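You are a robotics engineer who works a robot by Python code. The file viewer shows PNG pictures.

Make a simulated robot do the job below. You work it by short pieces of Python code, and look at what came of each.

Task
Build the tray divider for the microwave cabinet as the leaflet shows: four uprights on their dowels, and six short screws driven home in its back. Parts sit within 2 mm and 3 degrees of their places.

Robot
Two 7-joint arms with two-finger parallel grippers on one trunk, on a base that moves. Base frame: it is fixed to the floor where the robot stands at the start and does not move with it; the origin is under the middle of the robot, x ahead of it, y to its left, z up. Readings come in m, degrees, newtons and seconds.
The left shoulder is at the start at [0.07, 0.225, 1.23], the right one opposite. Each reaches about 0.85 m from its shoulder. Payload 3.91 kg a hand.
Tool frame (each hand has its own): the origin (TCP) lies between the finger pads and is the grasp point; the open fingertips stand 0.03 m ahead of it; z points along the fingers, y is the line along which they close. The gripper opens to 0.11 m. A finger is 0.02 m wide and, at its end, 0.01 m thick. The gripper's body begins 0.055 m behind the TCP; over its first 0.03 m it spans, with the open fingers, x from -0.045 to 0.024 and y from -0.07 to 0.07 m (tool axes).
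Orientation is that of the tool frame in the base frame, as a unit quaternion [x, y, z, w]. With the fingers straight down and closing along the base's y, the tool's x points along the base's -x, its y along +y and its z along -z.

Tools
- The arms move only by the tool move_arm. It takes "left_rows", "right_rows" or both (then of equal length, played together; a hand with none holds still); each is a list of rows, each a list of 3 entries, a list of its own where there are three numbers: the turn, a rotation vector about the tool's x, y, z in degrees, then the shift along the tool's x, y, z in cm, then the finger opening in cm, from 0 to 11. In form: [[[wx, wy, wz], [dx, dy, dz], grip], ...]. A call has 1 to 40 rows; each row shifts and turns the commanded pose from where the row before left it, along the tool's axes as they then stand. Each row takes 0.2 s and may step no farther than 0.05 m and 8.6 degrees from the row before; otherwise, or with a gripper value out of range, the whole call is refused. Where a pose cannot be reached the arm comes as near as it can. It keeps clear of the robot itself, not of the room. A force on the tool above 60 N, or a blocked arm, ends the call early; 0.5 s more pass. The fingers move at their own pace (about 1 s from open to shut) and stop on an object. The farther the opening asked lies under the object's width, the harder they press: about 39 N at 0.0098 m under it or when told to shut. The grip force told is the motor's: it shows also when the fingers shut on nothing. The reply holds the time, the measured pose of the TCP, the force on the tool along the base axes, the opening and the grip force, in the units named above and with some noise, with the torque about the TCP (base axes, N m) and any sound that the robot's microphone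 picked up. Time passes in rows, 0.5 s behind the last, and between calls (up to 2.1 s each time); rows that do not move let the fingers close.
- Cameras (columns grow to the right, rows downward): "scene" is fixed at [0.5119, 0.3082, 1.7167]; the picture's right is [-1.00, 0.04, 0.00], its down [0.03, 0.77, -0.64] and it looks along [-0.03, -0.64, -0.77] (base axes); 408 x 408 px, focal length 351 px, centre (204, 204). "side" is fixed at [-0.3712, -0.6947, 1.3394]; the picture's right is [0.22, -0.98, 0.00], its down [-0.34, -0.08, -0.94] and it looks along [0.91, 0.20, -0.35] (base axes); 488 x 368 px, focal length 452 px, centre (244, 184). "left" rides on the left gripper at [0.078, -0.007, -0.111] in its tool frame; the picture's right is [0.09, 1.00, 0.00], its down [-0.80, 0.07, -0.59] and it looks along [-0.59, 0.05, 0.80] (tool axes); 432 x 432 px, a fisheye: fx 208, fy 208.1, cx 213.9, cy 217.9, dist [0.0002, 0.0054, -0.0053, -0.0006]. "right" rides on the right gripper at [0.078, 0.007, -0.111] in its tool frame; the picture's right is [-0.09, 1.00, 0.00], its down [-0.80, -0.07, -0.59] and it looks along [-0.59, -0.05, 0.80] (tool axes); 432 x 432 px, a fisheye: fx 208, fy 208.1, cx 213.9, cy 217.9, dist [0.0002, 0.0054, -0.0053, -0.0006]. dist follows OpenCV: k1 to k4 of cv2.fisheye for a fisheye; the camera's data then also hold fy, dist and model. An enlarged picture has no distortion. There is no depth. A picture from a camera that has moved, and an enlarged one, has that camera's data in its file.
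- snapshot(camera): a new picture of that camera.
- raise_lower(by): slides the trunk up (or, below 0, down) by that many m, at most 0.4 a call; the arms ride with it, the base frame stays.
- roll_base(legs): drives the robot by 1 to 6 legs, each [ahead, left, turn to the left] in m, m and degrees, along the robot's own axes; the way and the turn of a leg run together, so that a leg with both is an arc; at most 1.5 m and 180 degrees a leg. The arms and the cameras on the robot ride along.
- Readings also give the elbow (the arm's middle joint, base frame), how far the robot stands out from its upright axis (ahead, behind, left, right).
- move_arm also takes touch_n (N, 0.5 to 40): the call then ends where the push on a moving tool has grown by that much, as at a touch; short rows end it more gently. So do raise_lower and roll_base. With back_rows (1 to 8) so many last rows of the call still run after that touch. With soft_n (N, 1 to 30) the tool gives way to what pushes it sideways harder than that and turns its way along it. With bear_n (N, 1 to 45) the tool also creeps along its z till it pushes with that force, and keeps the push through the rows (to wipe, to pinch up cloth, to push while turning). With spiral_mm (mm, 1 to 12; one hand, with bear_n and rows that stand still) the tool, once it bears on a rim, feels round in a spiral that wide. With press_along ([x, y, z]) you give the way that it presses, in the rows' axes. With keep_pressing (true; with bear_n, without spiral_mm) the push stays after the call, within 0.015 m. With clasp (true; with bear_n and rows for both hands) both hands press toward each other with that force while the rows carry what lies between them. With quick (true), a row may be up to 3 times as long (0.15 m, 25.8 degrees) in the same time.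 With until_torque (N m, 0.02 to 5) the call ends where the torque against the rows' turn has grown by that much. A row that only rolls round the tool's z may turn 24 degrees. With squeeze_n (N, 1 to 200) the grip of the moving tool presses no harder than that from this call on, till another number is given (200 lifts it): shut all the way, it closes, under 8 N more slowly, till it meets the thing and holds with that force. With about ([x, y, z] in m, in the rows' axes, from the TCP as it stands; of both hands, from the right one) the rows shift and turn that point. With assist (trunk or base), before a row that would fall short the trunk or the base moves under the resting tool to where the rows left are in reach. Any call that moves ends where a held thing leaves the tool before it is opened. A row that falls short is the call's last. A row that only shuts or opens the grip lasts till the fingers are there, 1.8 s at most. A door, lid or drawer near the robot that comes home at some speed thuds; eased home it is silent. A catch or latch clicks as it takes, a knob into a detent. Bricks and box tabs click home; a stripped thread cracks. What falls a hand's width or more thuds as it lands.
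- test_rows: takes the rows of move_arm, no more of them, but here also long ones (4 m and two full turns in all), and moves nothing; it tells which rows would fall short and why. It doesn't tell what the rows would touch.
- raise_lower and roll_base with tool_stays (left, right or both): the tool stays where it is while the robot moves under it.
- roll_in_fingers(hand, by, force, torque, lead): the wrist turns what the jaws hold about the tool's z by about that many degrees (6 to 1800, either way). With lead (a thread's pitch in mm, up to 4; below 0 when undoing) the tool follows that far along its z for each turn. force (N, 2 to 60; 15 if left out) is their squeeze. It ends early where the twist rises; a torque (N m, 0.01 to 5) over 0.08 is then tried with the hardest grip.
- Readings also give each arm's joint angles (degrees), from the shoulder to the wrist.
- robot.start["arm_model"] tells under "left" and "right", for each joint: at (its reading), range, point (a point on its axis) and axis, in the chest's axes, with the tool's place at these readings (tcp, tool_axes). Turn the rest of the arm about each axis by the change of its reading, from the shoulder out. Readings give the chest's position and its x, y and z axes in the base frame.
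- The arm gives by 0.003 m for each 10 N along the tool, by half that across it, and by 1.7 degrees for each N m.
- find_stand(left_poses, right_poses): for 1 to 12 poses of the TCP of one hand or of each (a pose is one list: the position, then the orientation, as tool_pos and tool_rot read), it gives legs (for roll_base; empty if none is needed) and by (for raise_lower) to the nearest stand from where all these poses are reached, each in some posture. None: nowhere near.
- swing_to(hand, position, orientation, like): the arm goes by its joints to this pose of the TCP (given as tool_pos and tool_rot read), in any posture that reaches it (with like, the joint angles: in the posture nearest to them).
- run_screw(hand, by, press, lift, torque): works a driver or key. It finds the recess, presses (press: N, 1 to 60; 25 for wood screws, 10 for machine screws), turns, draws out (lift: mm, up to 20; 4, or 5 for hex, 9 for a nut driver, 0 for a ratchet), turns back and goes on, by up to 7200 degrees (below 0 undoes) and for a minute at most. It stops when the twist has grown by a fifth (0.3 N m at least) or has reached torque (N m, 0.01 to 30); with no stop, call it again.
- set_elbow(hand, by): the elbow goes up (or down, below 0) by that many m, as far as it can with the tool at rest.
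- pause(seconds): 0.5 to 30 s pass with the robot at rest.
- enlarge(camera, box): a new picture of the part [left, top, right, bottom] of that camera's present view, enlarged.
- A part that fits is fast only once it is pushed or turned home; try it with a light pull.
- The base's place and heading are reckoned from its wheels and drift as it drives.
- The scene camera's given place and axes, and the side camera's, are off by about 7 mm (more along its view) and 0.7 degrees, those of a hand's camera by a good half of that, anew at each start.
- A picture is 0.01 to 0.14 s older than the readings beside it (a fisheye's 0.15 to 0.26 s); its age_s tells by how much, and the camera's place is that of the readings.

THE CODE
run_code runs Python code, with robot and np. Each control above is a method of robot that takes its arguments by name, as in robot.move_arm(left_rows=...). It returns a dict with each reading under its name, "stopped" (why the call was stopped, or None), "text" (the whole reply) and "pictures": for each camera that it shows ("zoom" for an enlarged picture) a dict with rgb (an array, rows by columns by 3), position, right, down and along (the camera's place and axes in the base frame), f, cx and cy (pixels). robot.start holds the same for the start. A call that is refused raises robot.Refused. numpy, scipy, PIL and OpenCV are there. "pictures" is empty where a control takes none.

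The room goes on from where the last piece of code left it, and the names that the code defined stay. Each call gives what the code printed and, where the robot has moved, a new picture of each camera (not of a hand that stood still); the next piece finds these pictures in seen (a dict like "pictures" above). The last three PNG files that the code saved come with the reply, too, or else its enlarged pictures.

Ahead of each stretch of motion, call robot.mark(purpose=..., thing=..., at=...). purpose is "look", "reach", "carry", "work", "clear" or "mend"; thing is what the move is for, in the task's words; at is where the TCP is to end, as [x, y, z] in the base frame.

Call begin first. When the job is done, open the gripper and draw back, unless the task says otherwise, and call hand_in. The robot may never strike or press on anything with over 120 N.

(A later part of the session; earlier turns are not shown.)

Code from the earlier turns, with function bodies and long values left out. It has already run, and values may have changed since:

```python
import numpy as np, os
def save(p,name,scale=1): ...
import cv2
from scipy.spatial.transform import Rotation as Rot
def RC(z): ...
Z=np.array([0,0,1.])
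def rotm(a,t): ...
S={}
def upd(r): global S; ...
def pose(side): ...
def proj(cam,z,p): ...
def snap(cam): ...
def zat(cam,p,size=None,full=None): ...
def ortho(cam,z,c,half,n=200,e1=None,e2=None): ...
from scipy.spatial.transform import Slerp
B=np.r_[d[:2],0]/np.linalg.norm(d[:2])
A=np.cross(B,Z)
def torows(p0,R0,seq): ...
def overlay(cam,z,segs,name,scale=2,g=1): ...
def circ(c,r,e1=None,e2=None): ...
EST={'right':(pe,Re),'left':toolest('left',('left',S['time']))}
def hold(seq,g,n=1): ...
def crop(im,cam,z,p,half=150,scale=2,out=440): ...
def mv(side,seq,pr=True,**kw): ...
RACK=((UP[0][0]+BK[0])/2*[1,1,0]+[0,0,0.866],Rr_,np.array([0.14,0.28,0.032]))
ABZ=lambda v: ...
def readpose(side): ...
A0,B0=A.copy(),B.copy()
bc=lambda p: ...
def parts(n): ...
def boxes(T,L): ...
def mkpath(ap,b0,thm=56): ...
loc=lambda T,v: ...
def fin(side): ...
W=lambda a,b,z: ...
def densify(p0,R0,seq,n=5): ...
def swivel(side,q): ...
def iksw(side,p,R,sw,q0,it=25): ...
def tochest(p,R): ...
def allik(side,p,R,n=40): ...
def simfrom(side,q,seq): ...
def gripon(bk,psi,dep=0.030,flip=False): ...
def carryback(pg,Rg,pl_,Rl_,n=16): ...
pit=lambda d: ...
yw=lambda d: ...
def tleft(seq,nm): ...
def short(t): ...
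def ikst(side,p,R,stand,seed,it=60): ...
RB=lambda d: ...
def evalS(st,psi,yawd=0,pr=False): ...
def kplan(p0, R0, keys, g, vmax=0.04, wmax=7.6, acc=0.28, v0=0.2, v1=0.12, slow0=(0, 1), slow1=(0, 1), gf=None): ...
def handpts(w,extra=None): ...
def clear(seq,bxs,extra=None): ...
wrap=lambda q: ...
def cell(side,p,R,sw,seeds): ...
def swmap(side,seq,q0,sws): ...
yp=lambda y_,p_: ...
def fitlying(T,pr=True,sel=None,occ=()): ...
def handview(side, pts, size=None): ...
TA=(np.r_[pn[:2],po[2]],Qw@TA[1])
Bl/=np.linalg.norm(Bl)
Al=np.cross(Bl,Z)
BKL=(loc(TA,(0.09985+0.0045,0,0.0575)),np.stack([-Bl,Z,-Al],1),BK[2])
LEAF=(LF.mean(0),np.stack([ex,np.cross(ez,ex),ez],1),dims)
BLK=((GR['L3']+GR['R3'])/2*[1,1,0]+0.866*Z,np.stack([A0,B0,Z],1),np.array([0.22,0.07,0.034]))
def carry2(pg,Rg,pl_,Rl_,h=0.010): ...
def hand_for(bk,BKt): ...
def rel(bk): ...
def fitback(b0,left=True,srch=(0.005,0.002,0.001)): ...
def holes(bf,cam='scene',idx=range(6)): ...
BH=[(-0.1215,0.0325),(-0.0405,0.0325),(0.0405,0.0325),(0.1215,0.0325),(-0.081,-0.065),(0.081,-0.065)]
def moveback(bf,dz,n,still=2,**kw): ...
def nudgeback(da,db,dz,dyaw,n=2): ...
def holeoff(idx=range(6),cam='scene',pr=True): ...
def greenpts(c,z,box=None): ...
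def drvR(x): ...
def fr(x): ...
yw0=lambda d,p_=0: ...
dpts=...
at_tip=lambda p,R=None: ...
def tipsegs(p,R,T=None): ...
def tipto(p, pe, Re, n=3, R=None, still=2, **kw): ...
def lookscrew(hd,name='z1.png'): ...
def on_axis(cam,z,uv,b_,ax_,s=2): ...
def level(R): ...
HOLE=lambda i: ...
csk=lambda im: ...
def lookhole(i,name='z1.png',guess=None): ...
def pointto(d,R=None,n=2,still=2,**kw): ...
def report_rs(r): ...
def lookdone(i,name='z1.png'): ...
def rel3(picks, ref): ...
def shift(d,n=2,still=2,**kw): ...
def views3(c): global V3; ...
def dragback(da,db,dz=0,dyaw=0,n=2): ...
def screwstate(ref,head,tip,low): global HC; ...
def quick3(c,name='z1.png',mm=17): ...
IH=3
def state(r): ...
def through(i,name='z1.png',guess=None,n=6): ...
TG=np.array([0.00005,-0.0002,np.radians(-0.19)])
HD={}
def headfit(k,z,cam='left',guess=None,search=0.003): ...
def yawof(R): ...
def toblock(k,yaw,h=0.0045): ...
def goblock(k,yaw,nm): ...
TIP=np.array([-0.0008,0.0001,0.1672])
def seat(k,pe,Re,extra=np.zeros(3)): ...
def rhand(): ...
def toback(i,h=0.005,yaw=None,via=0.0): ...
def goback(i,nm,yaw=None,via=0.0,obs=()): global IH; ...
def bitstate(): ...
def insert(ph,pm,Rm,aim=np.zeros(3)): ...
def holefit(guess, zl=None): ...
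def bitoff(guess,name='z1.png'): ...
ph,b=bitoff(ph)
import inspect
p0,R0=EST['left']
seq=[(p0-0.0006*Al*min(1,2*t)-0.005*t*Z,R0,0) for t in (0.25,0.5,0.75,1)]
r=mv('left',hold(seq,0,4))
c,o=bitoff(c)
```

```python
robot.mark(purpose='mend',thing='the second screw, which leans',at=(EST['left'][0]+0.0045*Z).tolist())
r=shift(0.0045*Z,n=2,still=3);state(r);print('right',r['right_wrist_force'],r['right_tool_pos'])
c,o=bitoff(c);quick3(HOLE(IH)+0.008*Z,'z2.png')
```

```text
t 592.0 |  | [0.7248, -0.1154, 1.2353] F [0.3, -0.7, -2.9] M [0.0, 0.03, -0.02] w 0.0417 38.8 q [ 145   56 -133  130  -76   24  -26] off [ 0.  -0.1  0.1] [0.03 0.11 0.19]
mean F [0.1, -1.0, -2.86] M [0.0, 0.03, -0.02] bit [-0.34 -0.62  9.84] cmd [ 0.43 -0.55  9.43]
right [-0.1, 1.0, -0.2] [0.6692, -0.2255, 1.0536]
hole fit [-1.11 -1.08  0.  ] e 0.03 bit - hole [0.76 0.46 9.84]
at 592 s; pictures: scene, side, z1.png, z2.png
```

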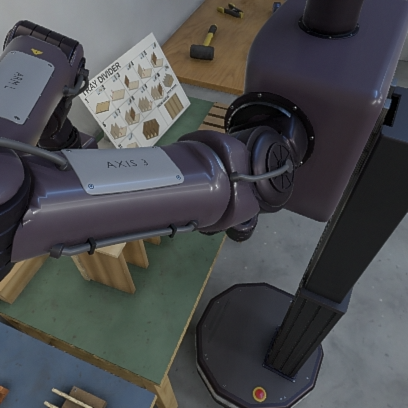

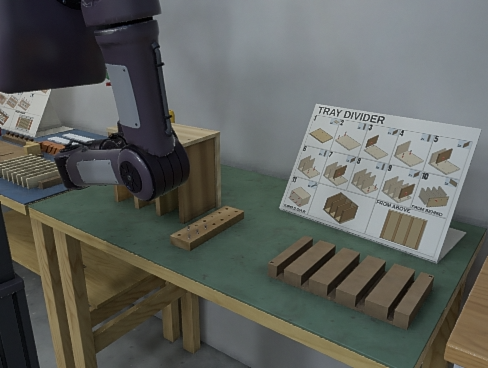

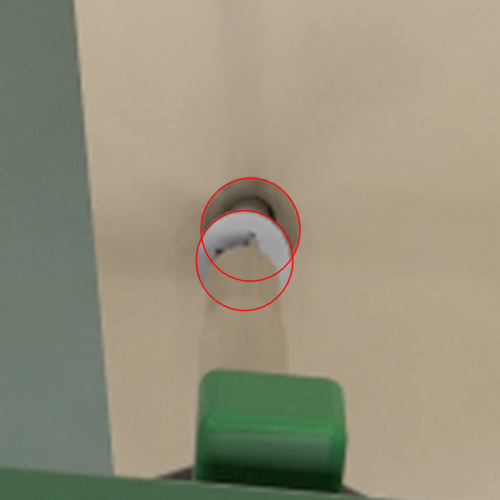

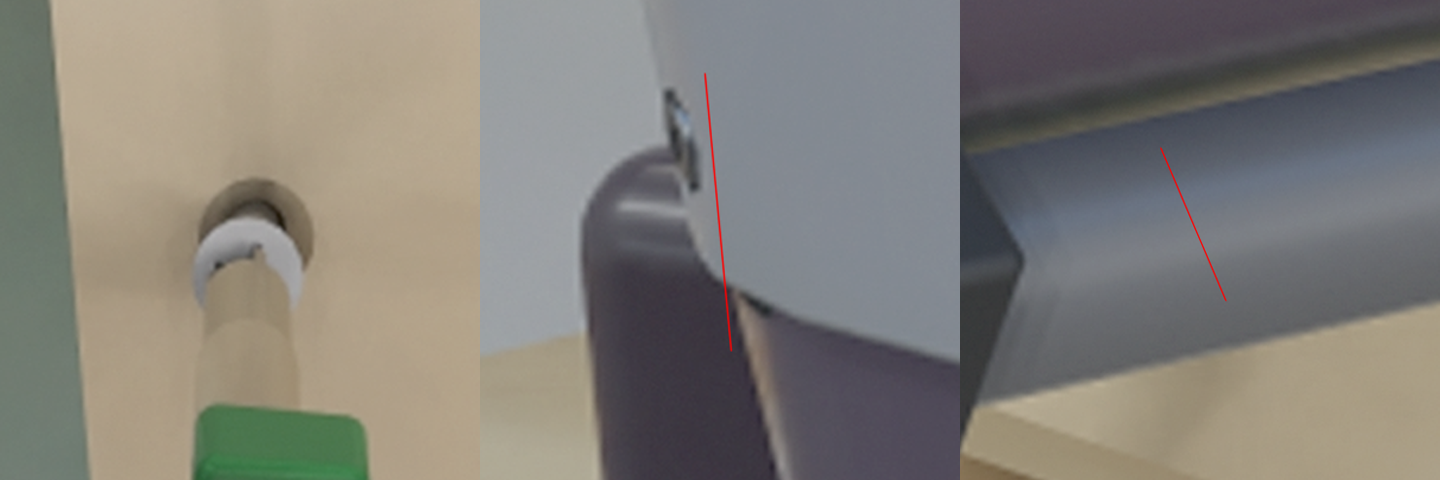

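```python
f=snap('right');print(f['position'],bc(f['position']),f['along'])
print(proj('right',f,HOLE(0)+0.005*Z),proj('right',f,HOLE(3)))
save(cv2.resize(f['rgb'],None,fx=2,fy=2),'z1.png')
print(A,B,Al,Bl,A0,B0)
```

```text
[ 0.5438 -0.2777  1.0459] [ 0.609 -0.048  1.046] [0.9145 0.4011 0.0524]
[214.7218 286.5674] [177.8499   7.8445]
[ 0.9195 -0.3932  0.    ] [0.3932 0.9195 0.    ] [ 0.922  -0.3871  0.    ] [0.3871 0.922  0.    ] [ 0.9191 -0.3941  0.    ] [0.3941 0.9191 0.    ]
at 592 s; pictures: z1.png
```

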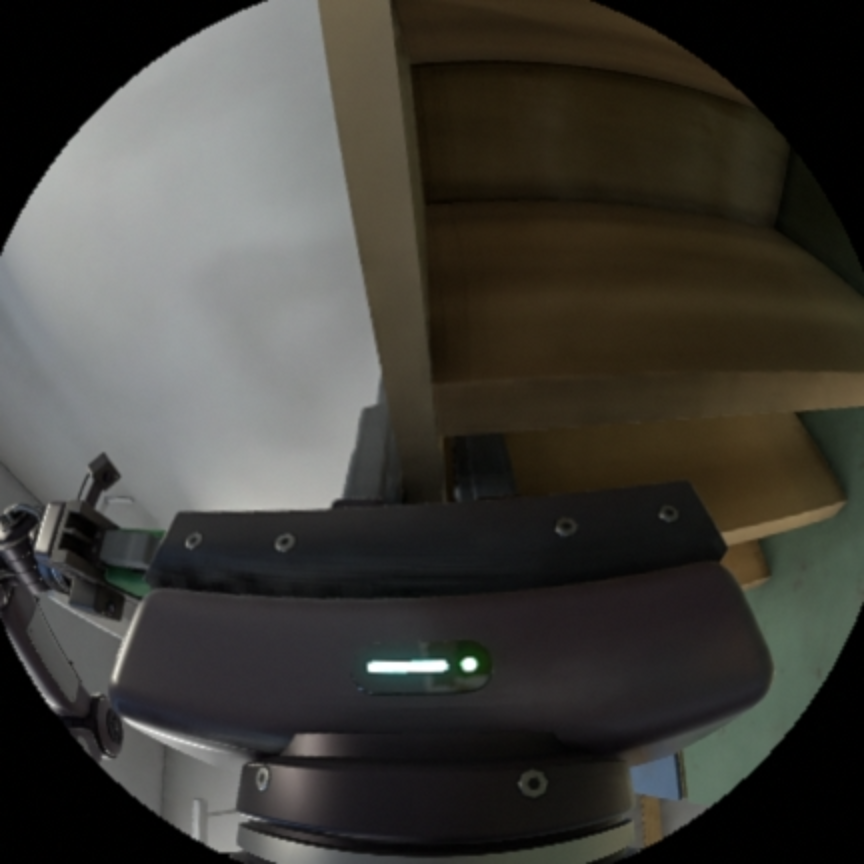

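```python
print(BKL[0],BKL[2],BH)
cs=[BKL[0]+0.135*Bl+s*0.0725*Al for s in(-1,1)]
ims=[]
for q in cs:
    z=zat('scene',q,size=30);ims.append(cv2.resize(z['rgb'],(600,600)))
z=zat('scene',(cs[0]+cs[1])/2,size=90);ims.append(cv2.resize(z['rgb'],(600,600)))
save(np.hstack(ims),'z1.png')
acc=[handview('left',[c+0.004*Z],16)[0][1] for k in range(4)]
save(cv2.resize(np.mean([a['rgb'] for a in acc],0).astype(np.uint8),(800,800),interpolation=cv2.INTER_CUBIC),'z2.png')
f=snap('left');save(cv2.resize(f['rgb'],None,fx=2,fy=2),'z3.png')
```

```text
[ 0.7068 -0.2389  1.054 ] [0.2701 0.0091 0.1452] [(-0.1215, 0.0325), (-0.0405, 0.0325), (0.0405, 0.0325), (0.1215, 0.0325), (-0.081, -0.065), (0.081, -0.065)]
at 592 s; pictures: z1.png, z2.png, z3.png
```

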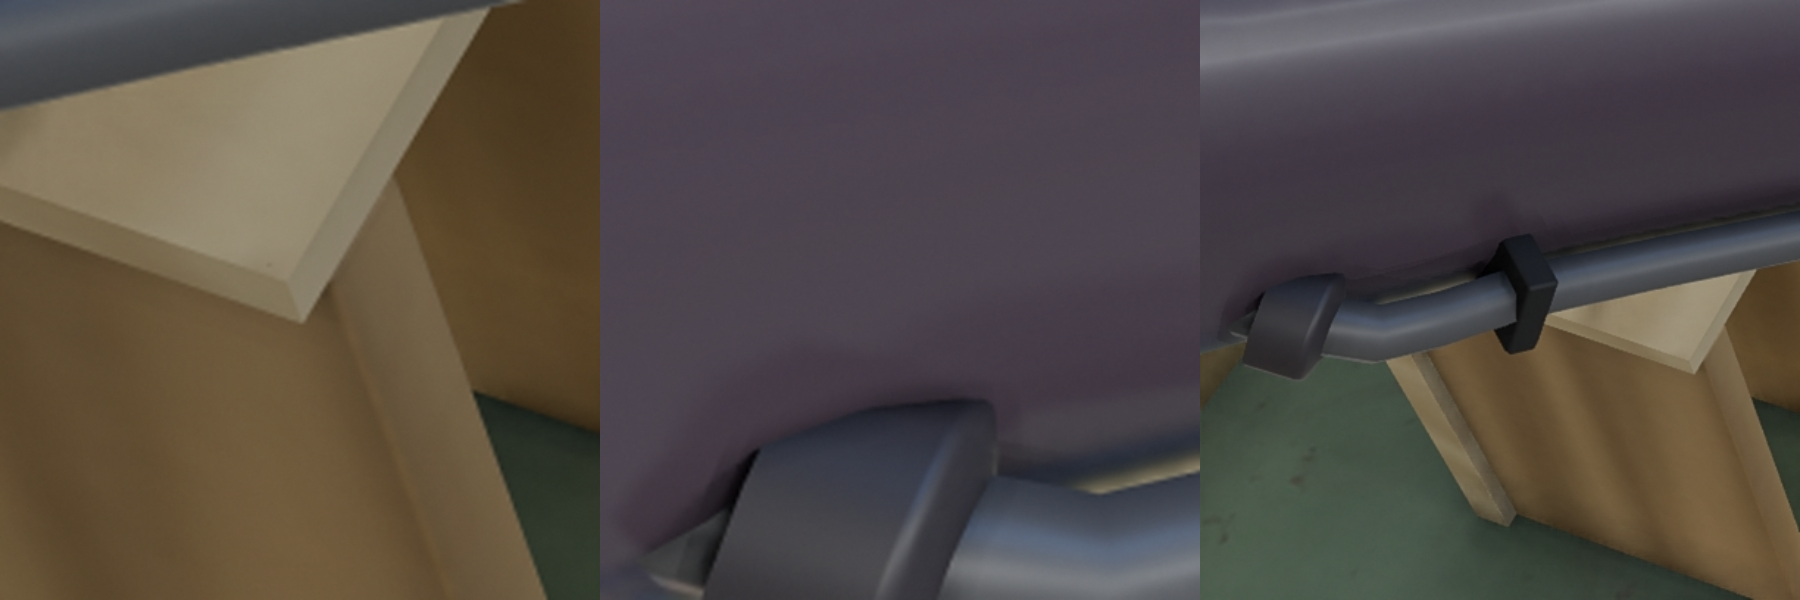

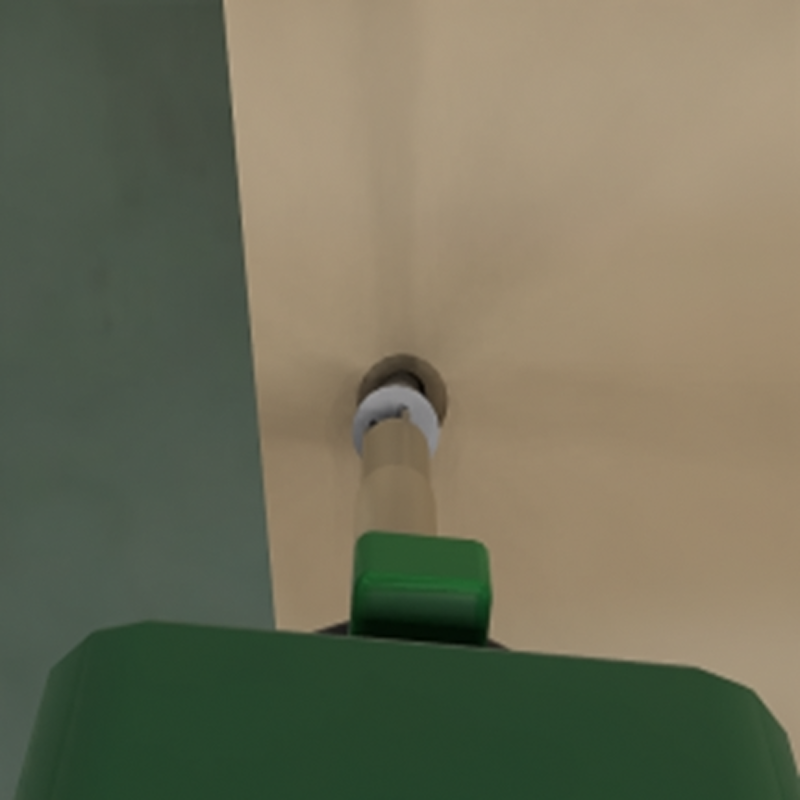

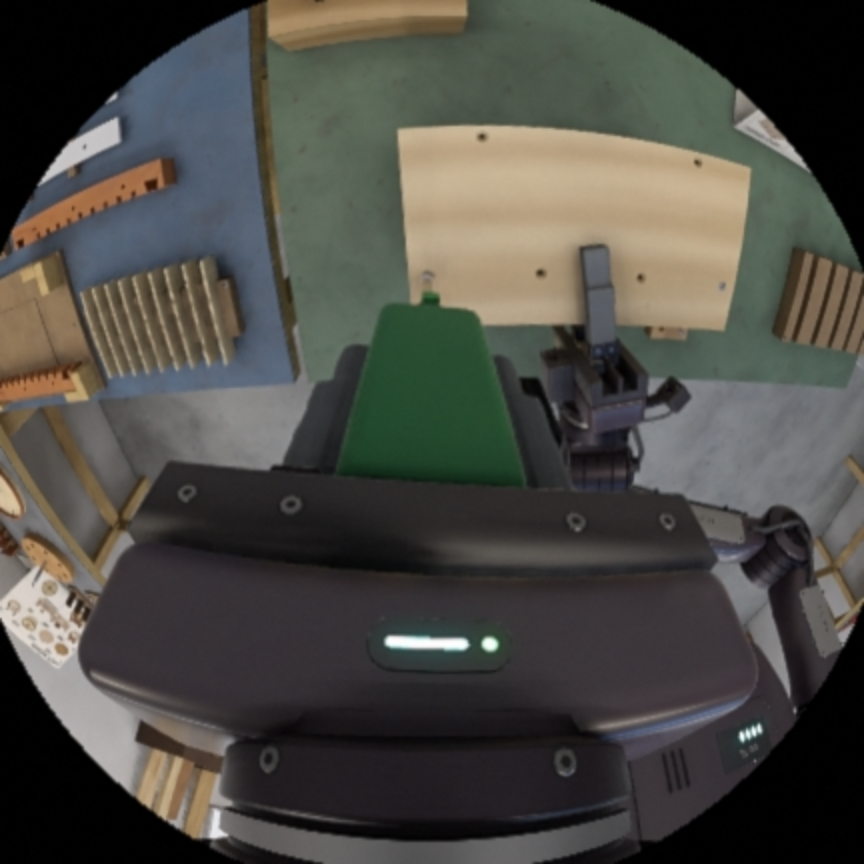

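```python
print(TG)
def boxsegs(b):
    c,R,s=b;V=[c+R@(s*np.array([i,j,k])/2) for i in(-1,1) for j in(-1,1) for k in(-1,1)]
    return [[V[a],V[b_]] for a in range(8) for b_ in range(a+1,8) if bin(a^b_).count('1')==1]
q=cs[0]+0.0*Al-0.008*Bl-0.008*Z
acc=[zat('scene',q,size=20) for k in range(4)];z=dict(acc[0]);z['rgb']=np.mean([a['rgb'] for a in acc],0).astype(np.uint8)
bx=boxes(TA,parts(4));sg=boxsegs(BKL)+boxsegs(bx[1])
im=overlay('scene',z,sg,None,2,0.7);im0=overlay('scene',z,[],None,2,0.7)
save(np.hstack([im0,im]),'z1.png');print([ (bc(b[0]).round(4),b[2]) for b in bx])
```

```text
[ 0.0001 -0.0002 -0.0033]
[(array([0.809, 0.05 , 0.95 ]), array([0.1997, 0.2695, 0.0147])), (array([0.737, 0.171, 0.949]), array([0.1997, 0.0146, 0.1295])), (array([0.737, 0.091, 0.95 ]), array([0.1997, 0.0146, 0.1295])), (array([0.737, 0.01 , 0.95 ]), array([0.1997, 0.0146, 0.1295])), (array([ 0.736, -0.071,  0.95 ]), array([0.1997, 0.0146, 0.1295]))]
at 592 s; pictures: z1.png
```

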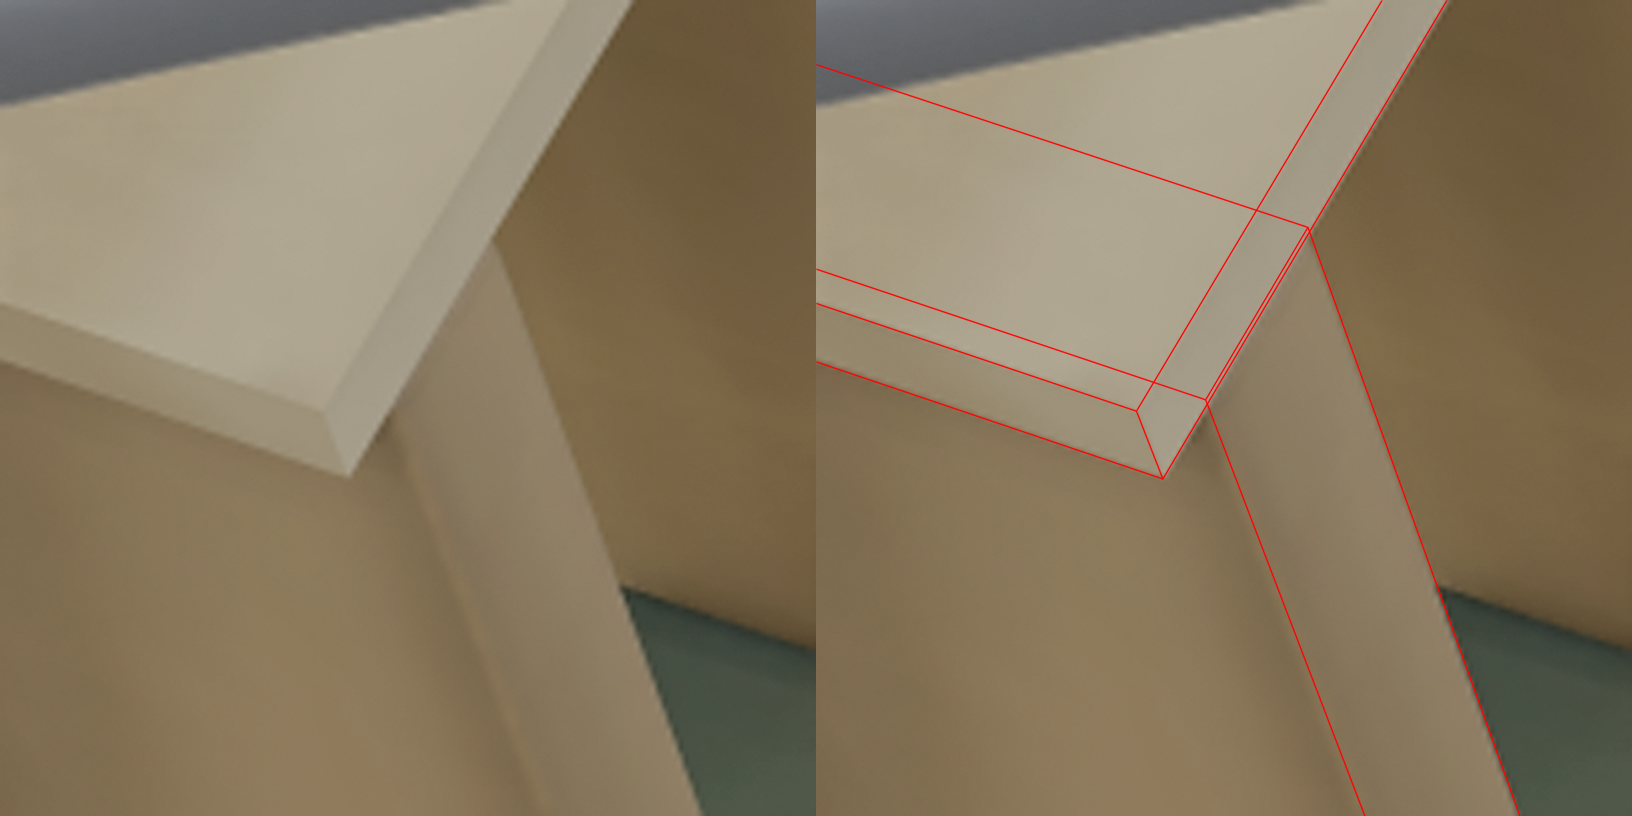

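```python
robot.mark(purpose='work',thing='the second screw, stood upright over its pilot',at=(EST['left'][0]-0.0014*A-0.001*Z).tolist())
r=shift(-0.0014*A-0.001*Z,n=3,still=3);state(r)
c,o=bitoff(c)
```

```text
t 593.3 |  | [0.7228, -0.1138, 1.2363] F [0.2, -0.4, 2.0] M [-0.12, -0.02, 0.0] w 0.0417 39.2 q [ 145   57 -133  130  -76   24  -26] off [-0.7  1.   2.1] [0.   0.   0.19]
mean F [0.65, -0.6, 1.37] M [-0.12, -0.02, 0.0] bit [-1.31 -0.24 10.44] cmd [-0.97 -0.55  8.43]
hole fit [-1.12 -0.66  0.  ] e 0.03 bit - hole [-0.19  0.42 10.44]
at 593 s; pictures: scene, side, z1.png
```

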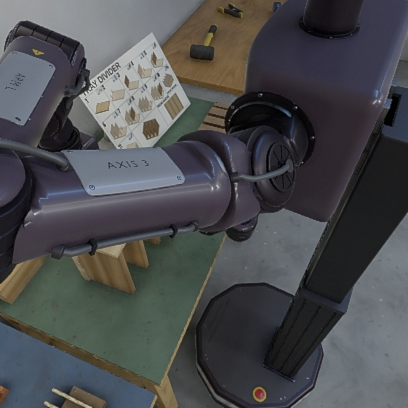

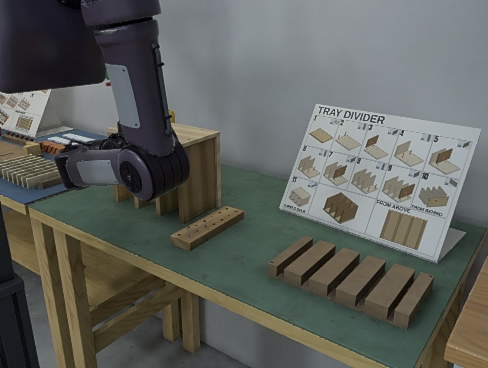

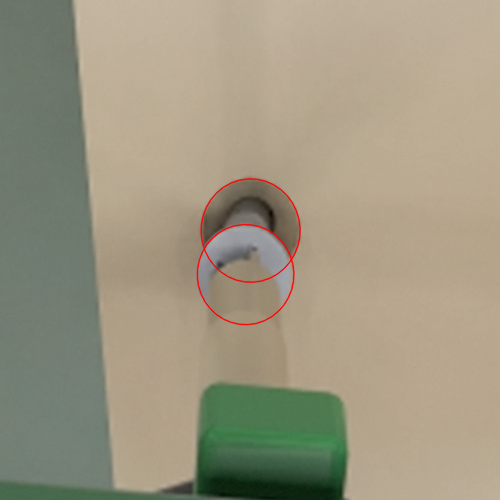

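```python
robot.mark(purpose='work',thing='the second screw, started in its pilot',at=(EST['left'][0]-0.0003*A-0.005*Z).tolist())
p0,R0=EST['left'];seq=[(p0-0.0003*A*min(1,2*t)-0.005*t*Z,R0,0) for t in (0.25,0.5,0.75,1)]
r=mv('left',hold(seq,0,4));EST['left']=seq[-1][:2]
pm,Rm=pose('left');print('bit',ABZ(pm+Rm@TIP-HOLE(IH)),r.get('left_mean force'),r['left_wrist_force'],r['left_moment'])
if r['left_wrist_force'][2]>6:
    zl_=handview('left',[c],24)[0][1];save(cv2.resize(zl_['rgb'],(600,600)),'z2.png')
    r=shift(0.0045*Z,n=2,still=2)
state(r);c,o=bitoff(c)
```

```text
t 595.0 |  | [0.7224, -0.1148, 1.2335] F [-0.3, 0.4, 8.2] M [0.01, 0.03, 0.08] w 0.0417 39.0 q [ 144   57 -133  130  -76   24  -25] off [-0.8 -0.2  4.3] [ 0.08 -0.14  0.44]
bit [-1.69 -0.65  7.7 ] [-0.63, 0.08, 9.07] [-0.3, 0.4, 8.2] [0.01, 0.03, 0.08]
t 597.7 |  | [0.7223, -0.115, 1.2336] F [1.1, -0.7, -4.3] M [0.0, -0.1, -0.03] w 0.0417 38.3 q [ 144   56 -133  131  -76   24  -25] off [-0.9 -0.4 -0.1] [ 0.19 -0.17  0.22]
mean F [-0.02, -0.43, -4.16] M [0.0, -0.1, -0.03] bit [-1.43 -0.48  8.09] cmd [-1.27 -0.55  7.93]
hole fit [-0.73 -0.64  0.  ] e 0.03 bit - hole [-0.71  0.16  8.09]
at 598 s; pictures: scene, side, z2.png, z1.png
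```

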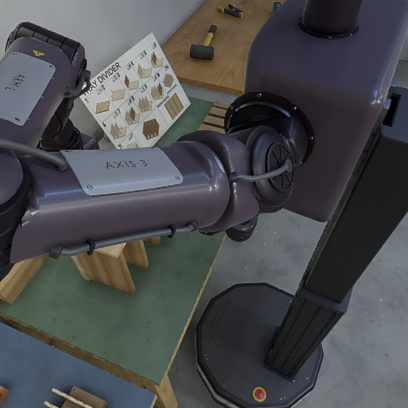

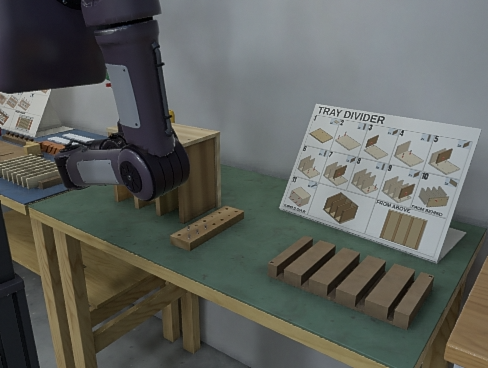

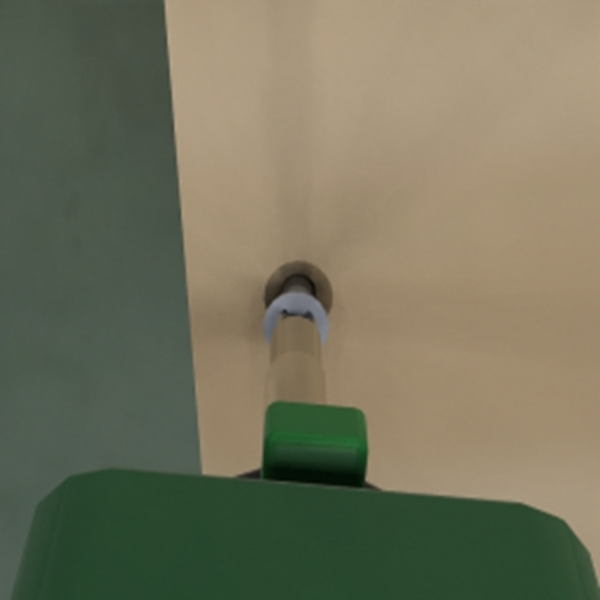

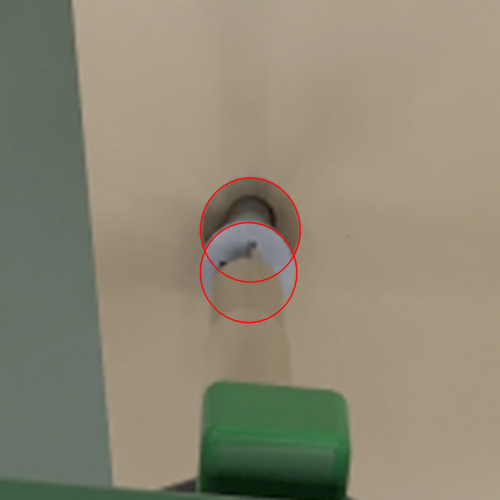

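```python
robot.mark(purpose='work',thing='the second screw, driven home',at=(HOLE(0)-0.002*Z-EST['left'][1]@TIP).tolist())
r=shift(0.0058*Z,n=2,still=1);state(r)
r=upd(robot.run_screw(hand='left',by=7200,press=25,lift=4));report_rs(r)
EST['left']=readpose('left');print('bit',ABZ(bitstate()[2]));quick3(HOLE(0)+0.004*Z)
```

```text
t 598.4 |  | [0.7215, -0.1154, 1.2396] F [-0.5, -0.1, -3.5] M [0.0, 0.02, 0.01] w 0.0417 39.0 q [ 145   56 -133  130  -77   25  -25] off [-1.7 -0.8  0.1] [0.17 0.19 0.07]
mean F None M [0.0, 0.02, 0.01] bit [-2.95 -0.89 13.98] cmd [-1.27 -0.55 13.73]
t 621.8 the driver has come to a stand: the screw is home, or wants a harder push F [0.6, -0.3, -3.4] M [-0.04, -0.03, 0.0] w 0.0417 q [ 142   58 -132  131  -77   21  -24] right F [-0.1, 0.4, 0.2]
   > turned: 0.0
   > stopped: the driver has come to a stand: the screw is home, or wants a harder push
bit [-2.27 -0.42 -0.85]
at 622 s; pictures: scene, left, side, z1.png
```

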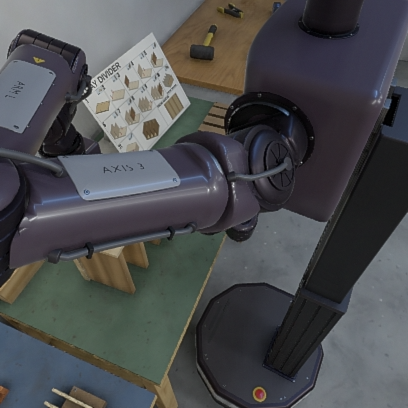

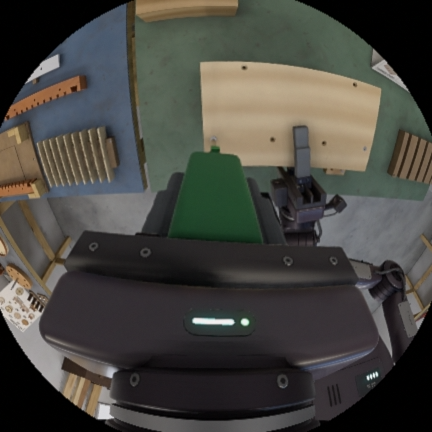

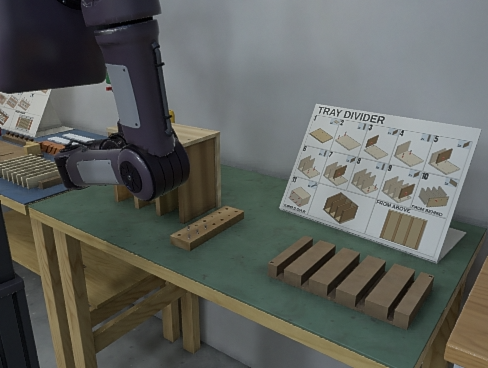

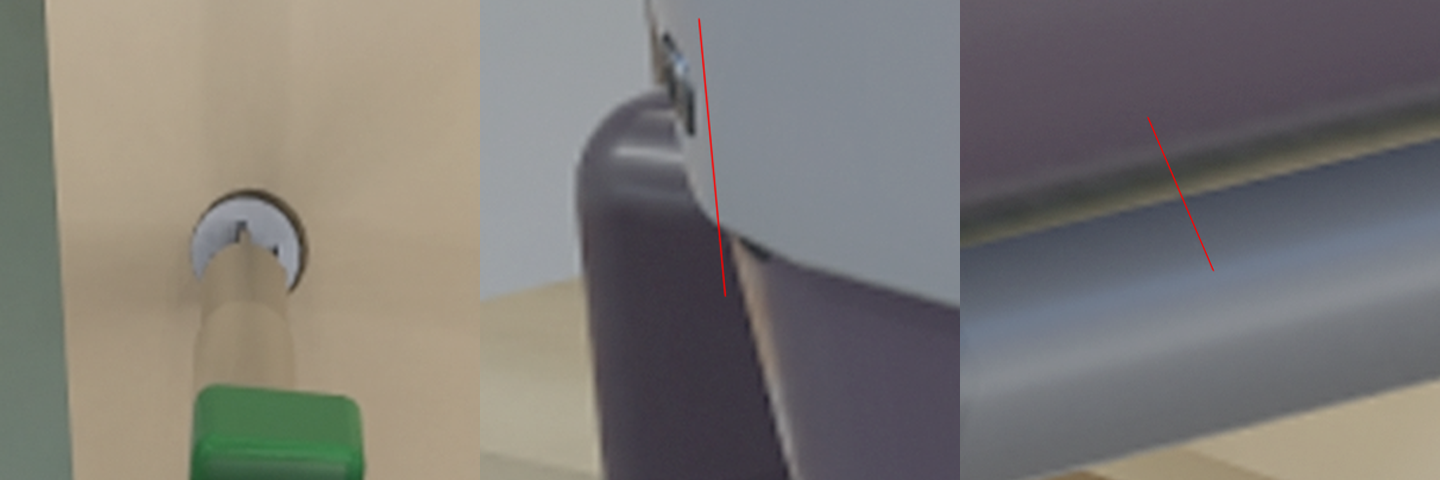

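```python
pr_,Rr=pose('right');print(bc(pr_),Rr.round(3),EST['right'][0]-pr_,S['right_wrist_force'],S['right_grip_width'],S['right_joint angles'])
print({k:v for k,v in S.items() if 'elbow' in k or 'chest' in k or 'stand' in k})
for k in HD: print(k,bc(HD[k]),HD[k])
for n in ['LEAF','STD','YEL','RACK','BLK']:
    b=globals()[n];print(n,bc(b[0]),b[2])
```

```text
[0.704 0.048 1.054] [[-0.221 -0.002  0.975]
 [-0.975  0.    -0.221]
 [ 0.    -1.    -0.002]] [-0.0009 -0.0011 -0.0078] [-0.1, 0.4, 0.2] 0.0129 [8.4, 5.4, -90.0, 85.7, 71.5, -4.9, -78.1]
{'left_elbow': [0.6758, 0.1699, 1.5397], 'right_elbow': [0.26, -0.4041, 1.1156], 'stands out': [0.472, 0.265, 0.548, 0.289], 'chest position': [0.2815, -0.145, 1.4115], 'chest axes': [[0.8663, -0.4996, -0.0028], [0.4996, 0.8663, -0.0016], [0.0032, 0.0, 1.0]]}
L1 [ 0.622 -0.138  0.88 ] [ 0.5221 -0.3657  0.8798]
L4 [ 0.711 -0.138  0.88 ] [ 0.6038 -0.4001  0.8798]
R0 [ 0.59  -0.167  0.88 ] [ 0.4811 -0.3809  0.8798]
R1 [ 0.62  -0.165  0.88 ] [ 0.5096 -0.3906  0.8798]
R2 [ 0.65  -0.165  0.88 ] [ 0.5372 -0.4021  0.8798]
LEAF [ 0.93  -0.447  0.987] [0.4164 0.01   0.2981]
STD [0.987 0.209 0.885] [0.07 0.19 0.07]
YEL [0.991 0.257 0.985] [0.028 0.028 0.13 ]
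RACK [ 0.658 -0.517  0.866] [0.14  0.28  0.032]
BLK [ 0.681 -0.152  0.866] [0.22  0.07  0.034]
at 622 s; pictures: none, as the robot has not moved
```

```python
EST['right']=readpose('right');p0,R0=EST['right'];zt=R0[:,2]*[1,1,0]
def rpark(a,b,z,dyaw):
    R1=rotm(Z,np.radians(dyaw))@R0;Rh=Slerp([0,1],Rot.from_matrix([R0,R1]));p1=W(a,b,z)
    k1=p0-0.05*zt;k2=p0-0.092*zt-0.02*B
    keys=[(k1,R0),(k2,Rh(0.15).as_matrix()),(p1,R1)]
    return [(p0,R0,3.0)]+kplan(p0,R0,keys,3.0,vmax=0.036,acc=0.25,slow0=(0.05,0.018))
OB=boxes(TA,parts(4))+[BKL,BLK,RACK,LEAF]
for a,b,z,dy in[(0.52,-0.33,1.08,0),(0.50,-0.34,1.08,15),(0.52,-0.36,1.05,25),(0.52,-0.36,1.10,-15)]:
    sr=rpark(a,b,z,dy);t=robot.test_rows(right_rows=torows(p0,R0,sr));print(a,b,z,dy,len(sr),clear(sr,OB),t['text'][:400])
```

```text
0.52 -0.33 1.08 0 18 [ 10  10  10  10  10  25  45  62  76  93 112 137 153 164 181 179 175 174] every row is in reach
0.5 -0.34 1.08 15 19 [ 10  10  10  10  10  21  43  62  78  94 115 137 152 160 172 186 184 181 180] every row is in reach
0.52 -0.36 1.05 25 19 [ 10  10  10  10  10  23  43  59  73  89 110 129 137 143 153 147 146 145 144] every row is in reach
0.52 -0.36 1.1 -15 19 [ 10  10  10  10  10  24  44  60  75  89 109 135 156 167 183 188 188 190 191] every row is in reach
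at 622 s; pictures: scene, side
```

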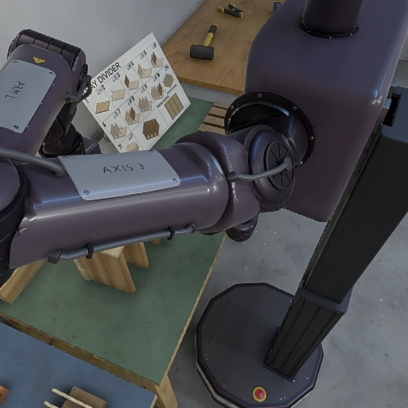

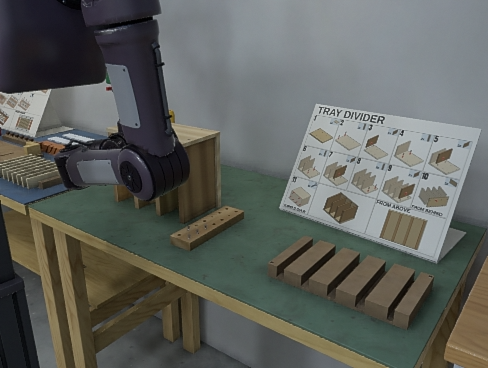

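```python
sr=rpark(0.51,-0.345,1.08,10);t=robot.test_rows(right_rows=torows(*EST['right'],sr));print(t['text']);assert 'every row' in t['text']
robot.mark(purpose='clear',thing='the back, now held by two screws',at=sr[-1][0].tolist())
r=mv('right',sr)
hd=holefit(c)[0];zl=handview('left',[hd],10)[0][1]
acc=[ortho('left',handview('left',[hd],12)[0][1],hd-0.0003*Z,0.006,600,-B,-A).astype(float) for k in range(4)]
save(np.mean(acc,0).astype(np.uint8),'z1.png');print(yawof(EST['left'][1]))
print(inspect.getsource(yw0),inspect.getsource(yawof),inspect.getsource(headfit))
```

```text
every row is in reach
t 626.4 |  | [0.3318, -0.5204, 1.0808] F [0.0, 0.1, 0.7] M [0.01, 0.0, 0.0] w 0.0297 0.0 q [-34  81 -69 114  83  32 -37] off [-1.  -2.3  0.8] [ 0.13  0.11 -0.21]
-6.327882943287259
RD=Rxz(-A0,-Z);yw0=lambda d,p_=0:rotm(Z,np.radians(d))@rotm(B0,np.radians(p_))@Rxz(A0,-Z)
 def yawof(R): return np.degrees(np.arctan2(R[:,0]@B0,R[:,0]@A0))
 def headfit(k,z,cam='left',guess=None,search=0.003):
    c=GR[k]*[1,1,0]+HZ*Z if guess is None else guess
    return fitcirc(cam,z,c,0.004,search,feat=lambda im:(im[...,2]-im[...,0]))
at 626 s; pictures: scene, right, side, z1.png
```

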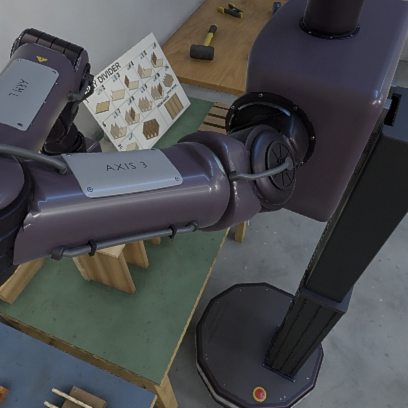

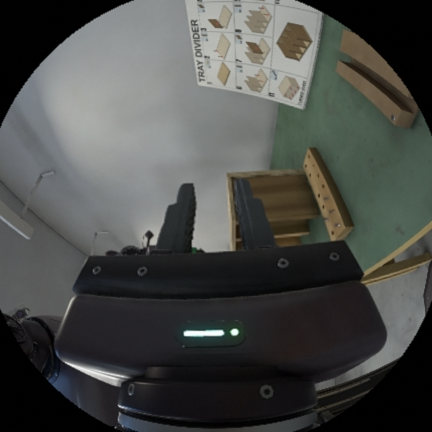

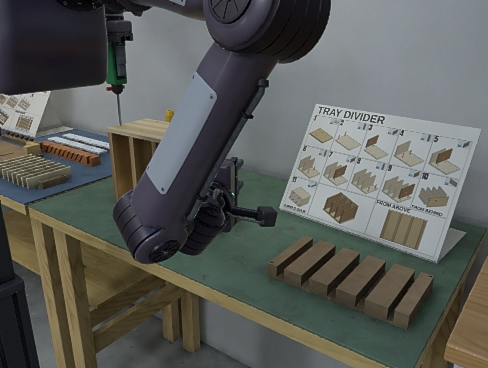

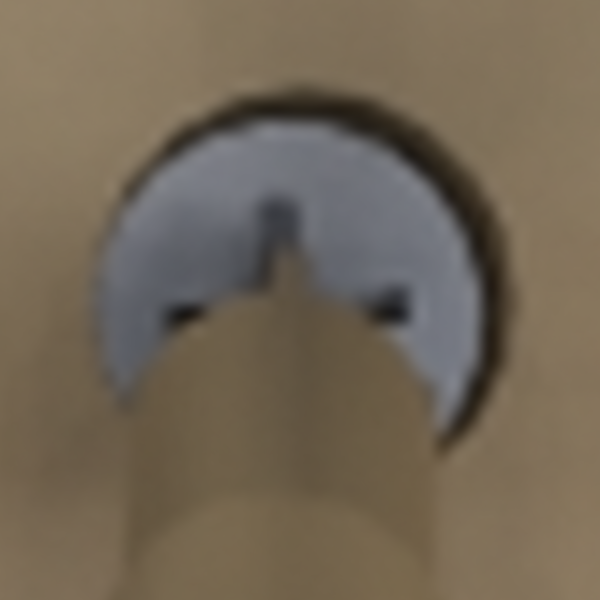

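```python
EST['left']=readpose('left')
sl,tg=toblock('R2',-9);print(clear([(p,R,4.2) for p,R,g in sl],rhand(),dpts))
pe,Re=goblock('R2',-9,'the third screw, in the block')
def rview(hd,pe,Re,name='z2.png'):
    z=handview('right',[hd+0.004*Z],30)[0][1];sg=tipsegs(pe,Re)[:2]+[circ(hd,0.004)]
    save(np.rot90(crop(overlay('right',z,sg,None,2,0.7),'right',z,hd+0.004*Z,170,2,500),-1).copy(),name)
rview(HD['R2'],pe,Re)
```

```text
[492 492 475 448 417 384 351 318 286 255 225 196 173 164 150 139 134 132 132 132 132 132]
22 [ 7 17 23 23 23 22 22 22 21 23 48 75 86 76 60 48 45 45 45 45 45 45]
every row is in reach
t 631.5 |  | [0.5382, -0.4035, 1.0525] F [0.9, 0.1, -3.4] M [-0.01, -0.02, -0.03] w 0.0417 38.8 q [ 105  -11 -122   96  -54   11   14] off [ 0.3 -1.   1. ] [-0.27  0.32  0.16]
pnp 7 turn [-0.03 -0.14  0.15] shift [0.09 0.9  0.43] res 0.13
tip - head [ 0.22 -1.08  6.34]
at 632 s; pictures: scene, left, side, z1.png, z2.png
```

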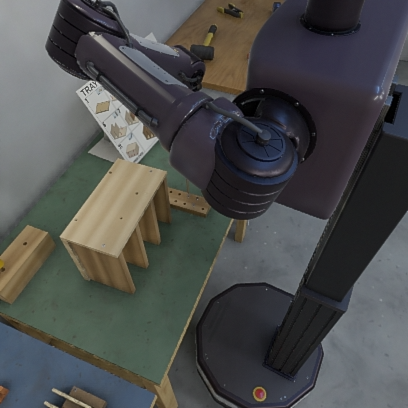

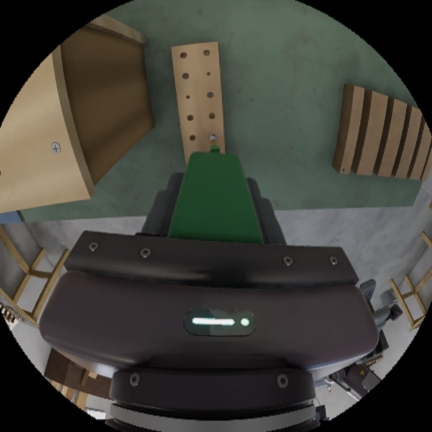

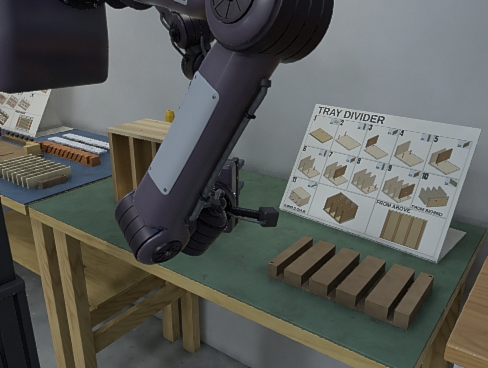

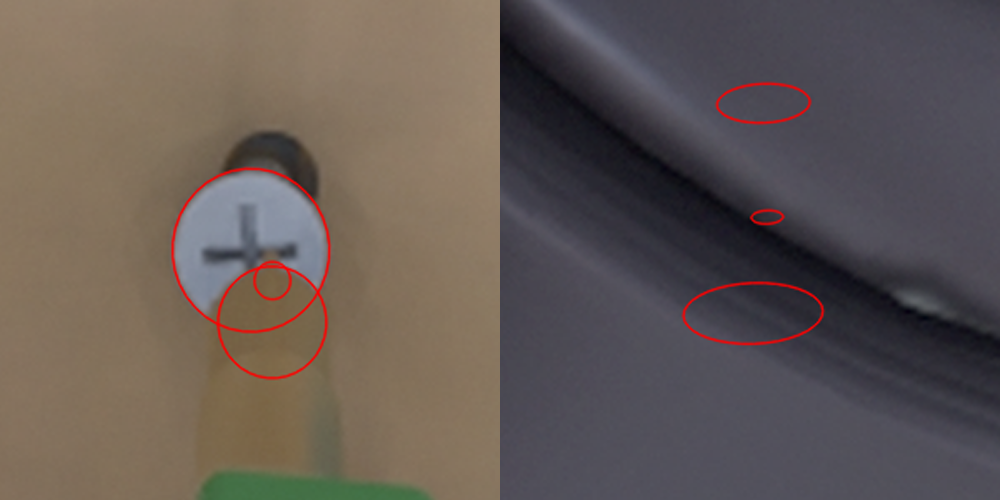

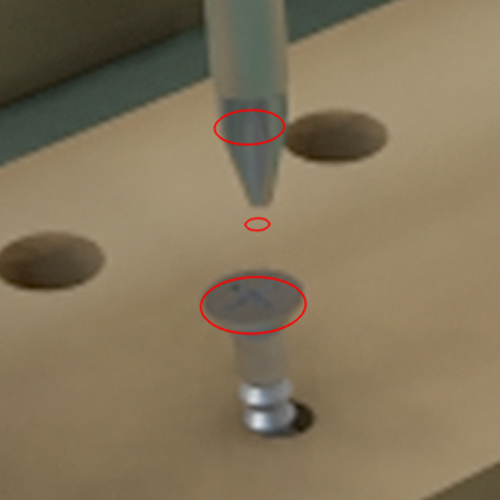

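```python
s=holeoff([1,2,4,5])
def flush(idx,name='z3.png',cam='scene'):
    ims=[]
    for i in idx:
        acc=[zat(cam,HOLE(i),size=12) for k in range(3)];z=dict(acc[0]);z['rgb']=np.mean([a['rgb'] for a in acc],0).astype(np.uint8)
        half=int(np.linalg.norm(proj(cam,z,HOLE(i)+RC(z)[:,0]*0.009)-proj(cam,z,HOLE(i)))*2)
        ims.append(crop(overlay(cam,z,[],None,2,0.7),cam,z,HOLE(i),half,2,300))
    save(np.hstack(ims),name)
flush([0,3,1])
pe,Re=seat('R2',pe,Re);rview(HD['R2'],pe,Re)
```

```text
1 [-0.29 -0.16] 2 [-0.3  -0.21] 4 [-0.61 -0.31] 5 [-0.41 -0.33] | ahead -0.41 left -0.26 mm, yaw 0.01 deg
t 633.8 |  | [0.5376, -0.4016, 1.0436] F [-0.4, -1.0, -2.8] M [-0.01, -0.01, 0.02] w 0.0417 39.3 q [ 104  -11 -123   96  -53   10   14] off [-0.6 -0.2  1.8] [-0.27  0.32  0.16]
[-0.07, -0.19, -3.02]
pnp 7 turn [-0.02 -0.07  0.02] shift [1.29 0.26 0.81] res 0.11
tip - head [-0.6   0.31 -2.49]
at 634 s; pictures: scene, left, side, z3.png, z1.png, z2.png
```

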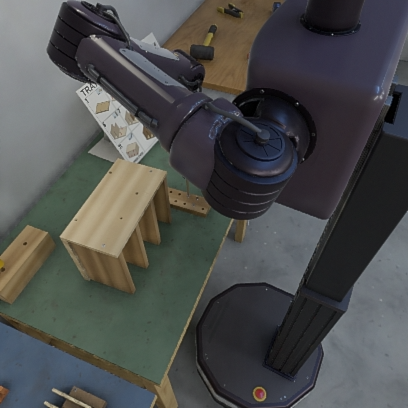

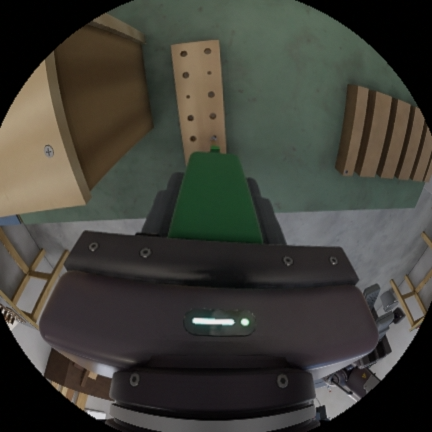

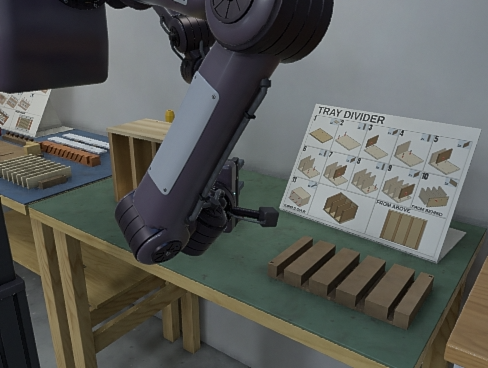

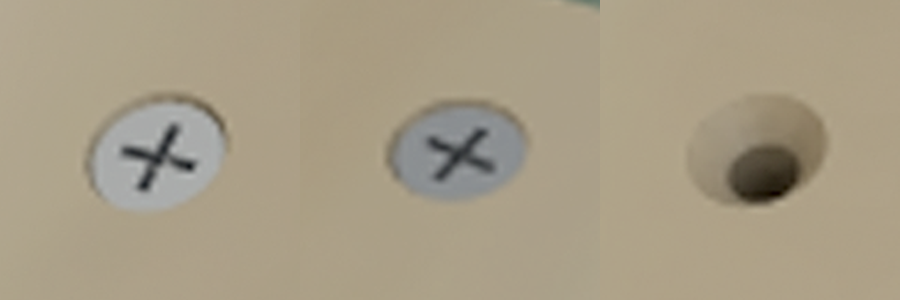

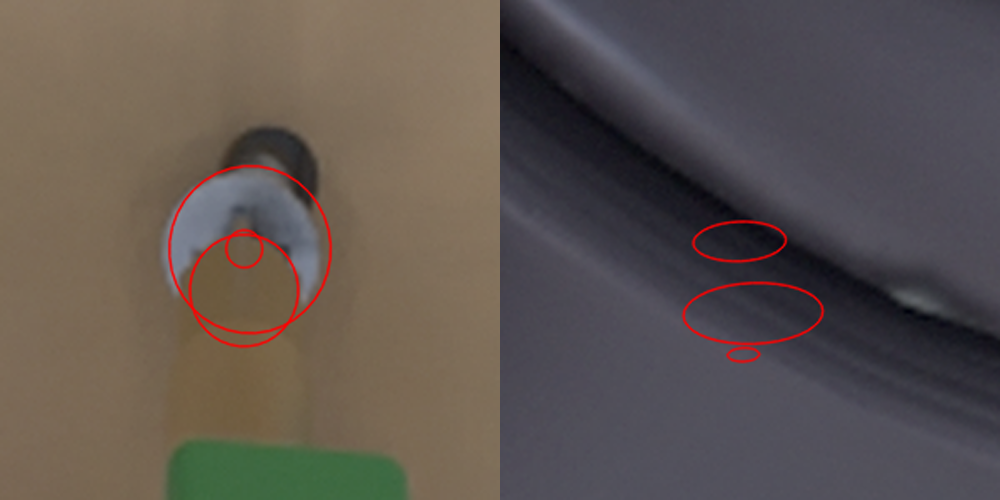

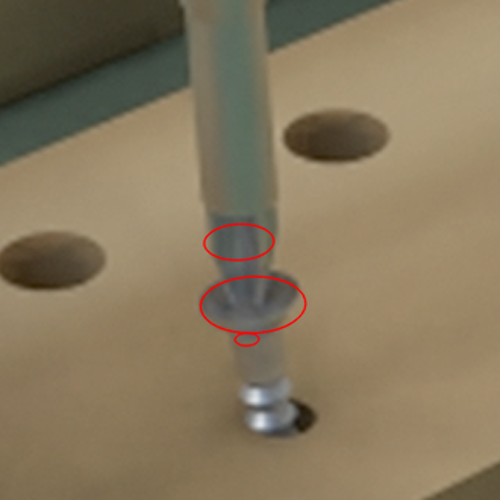

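```python
pm,Rm,ph=goback(1,'the third screw, to the back over the second upright',obs=rhand())
p_=through(1,'z2.png',guess=ph);print(ABZ(p_-ph))
```

```text
21 [44 43 43 45 58 73 82 76 62 35 26 27 27 27 25 24 20 13  7  7  7]
every row is in reach
t 638.2 |  | [0.693, -0.1886, 1.2534] F [0.7, -0.4, -3.9] M [0.06, 0.03, 0.0] w 0.0417 38.9 q [ 138   44 -122  127  -73   29  -14] off [-0.3  0.8 -0.4] [-0.27  0.32  0.16]
right [-0.6, 0.2, 0.1]
hole seen [-1.45 -1.12  0.  ] r 4.25 e 0.05 sc 24 | point - hole [0.4  0.6  5.02]
r 4.26 e 0.05
[0.   0.04 0.  ]
at 639 s; pictures: scene, left, side, z1.png, z2.png
```

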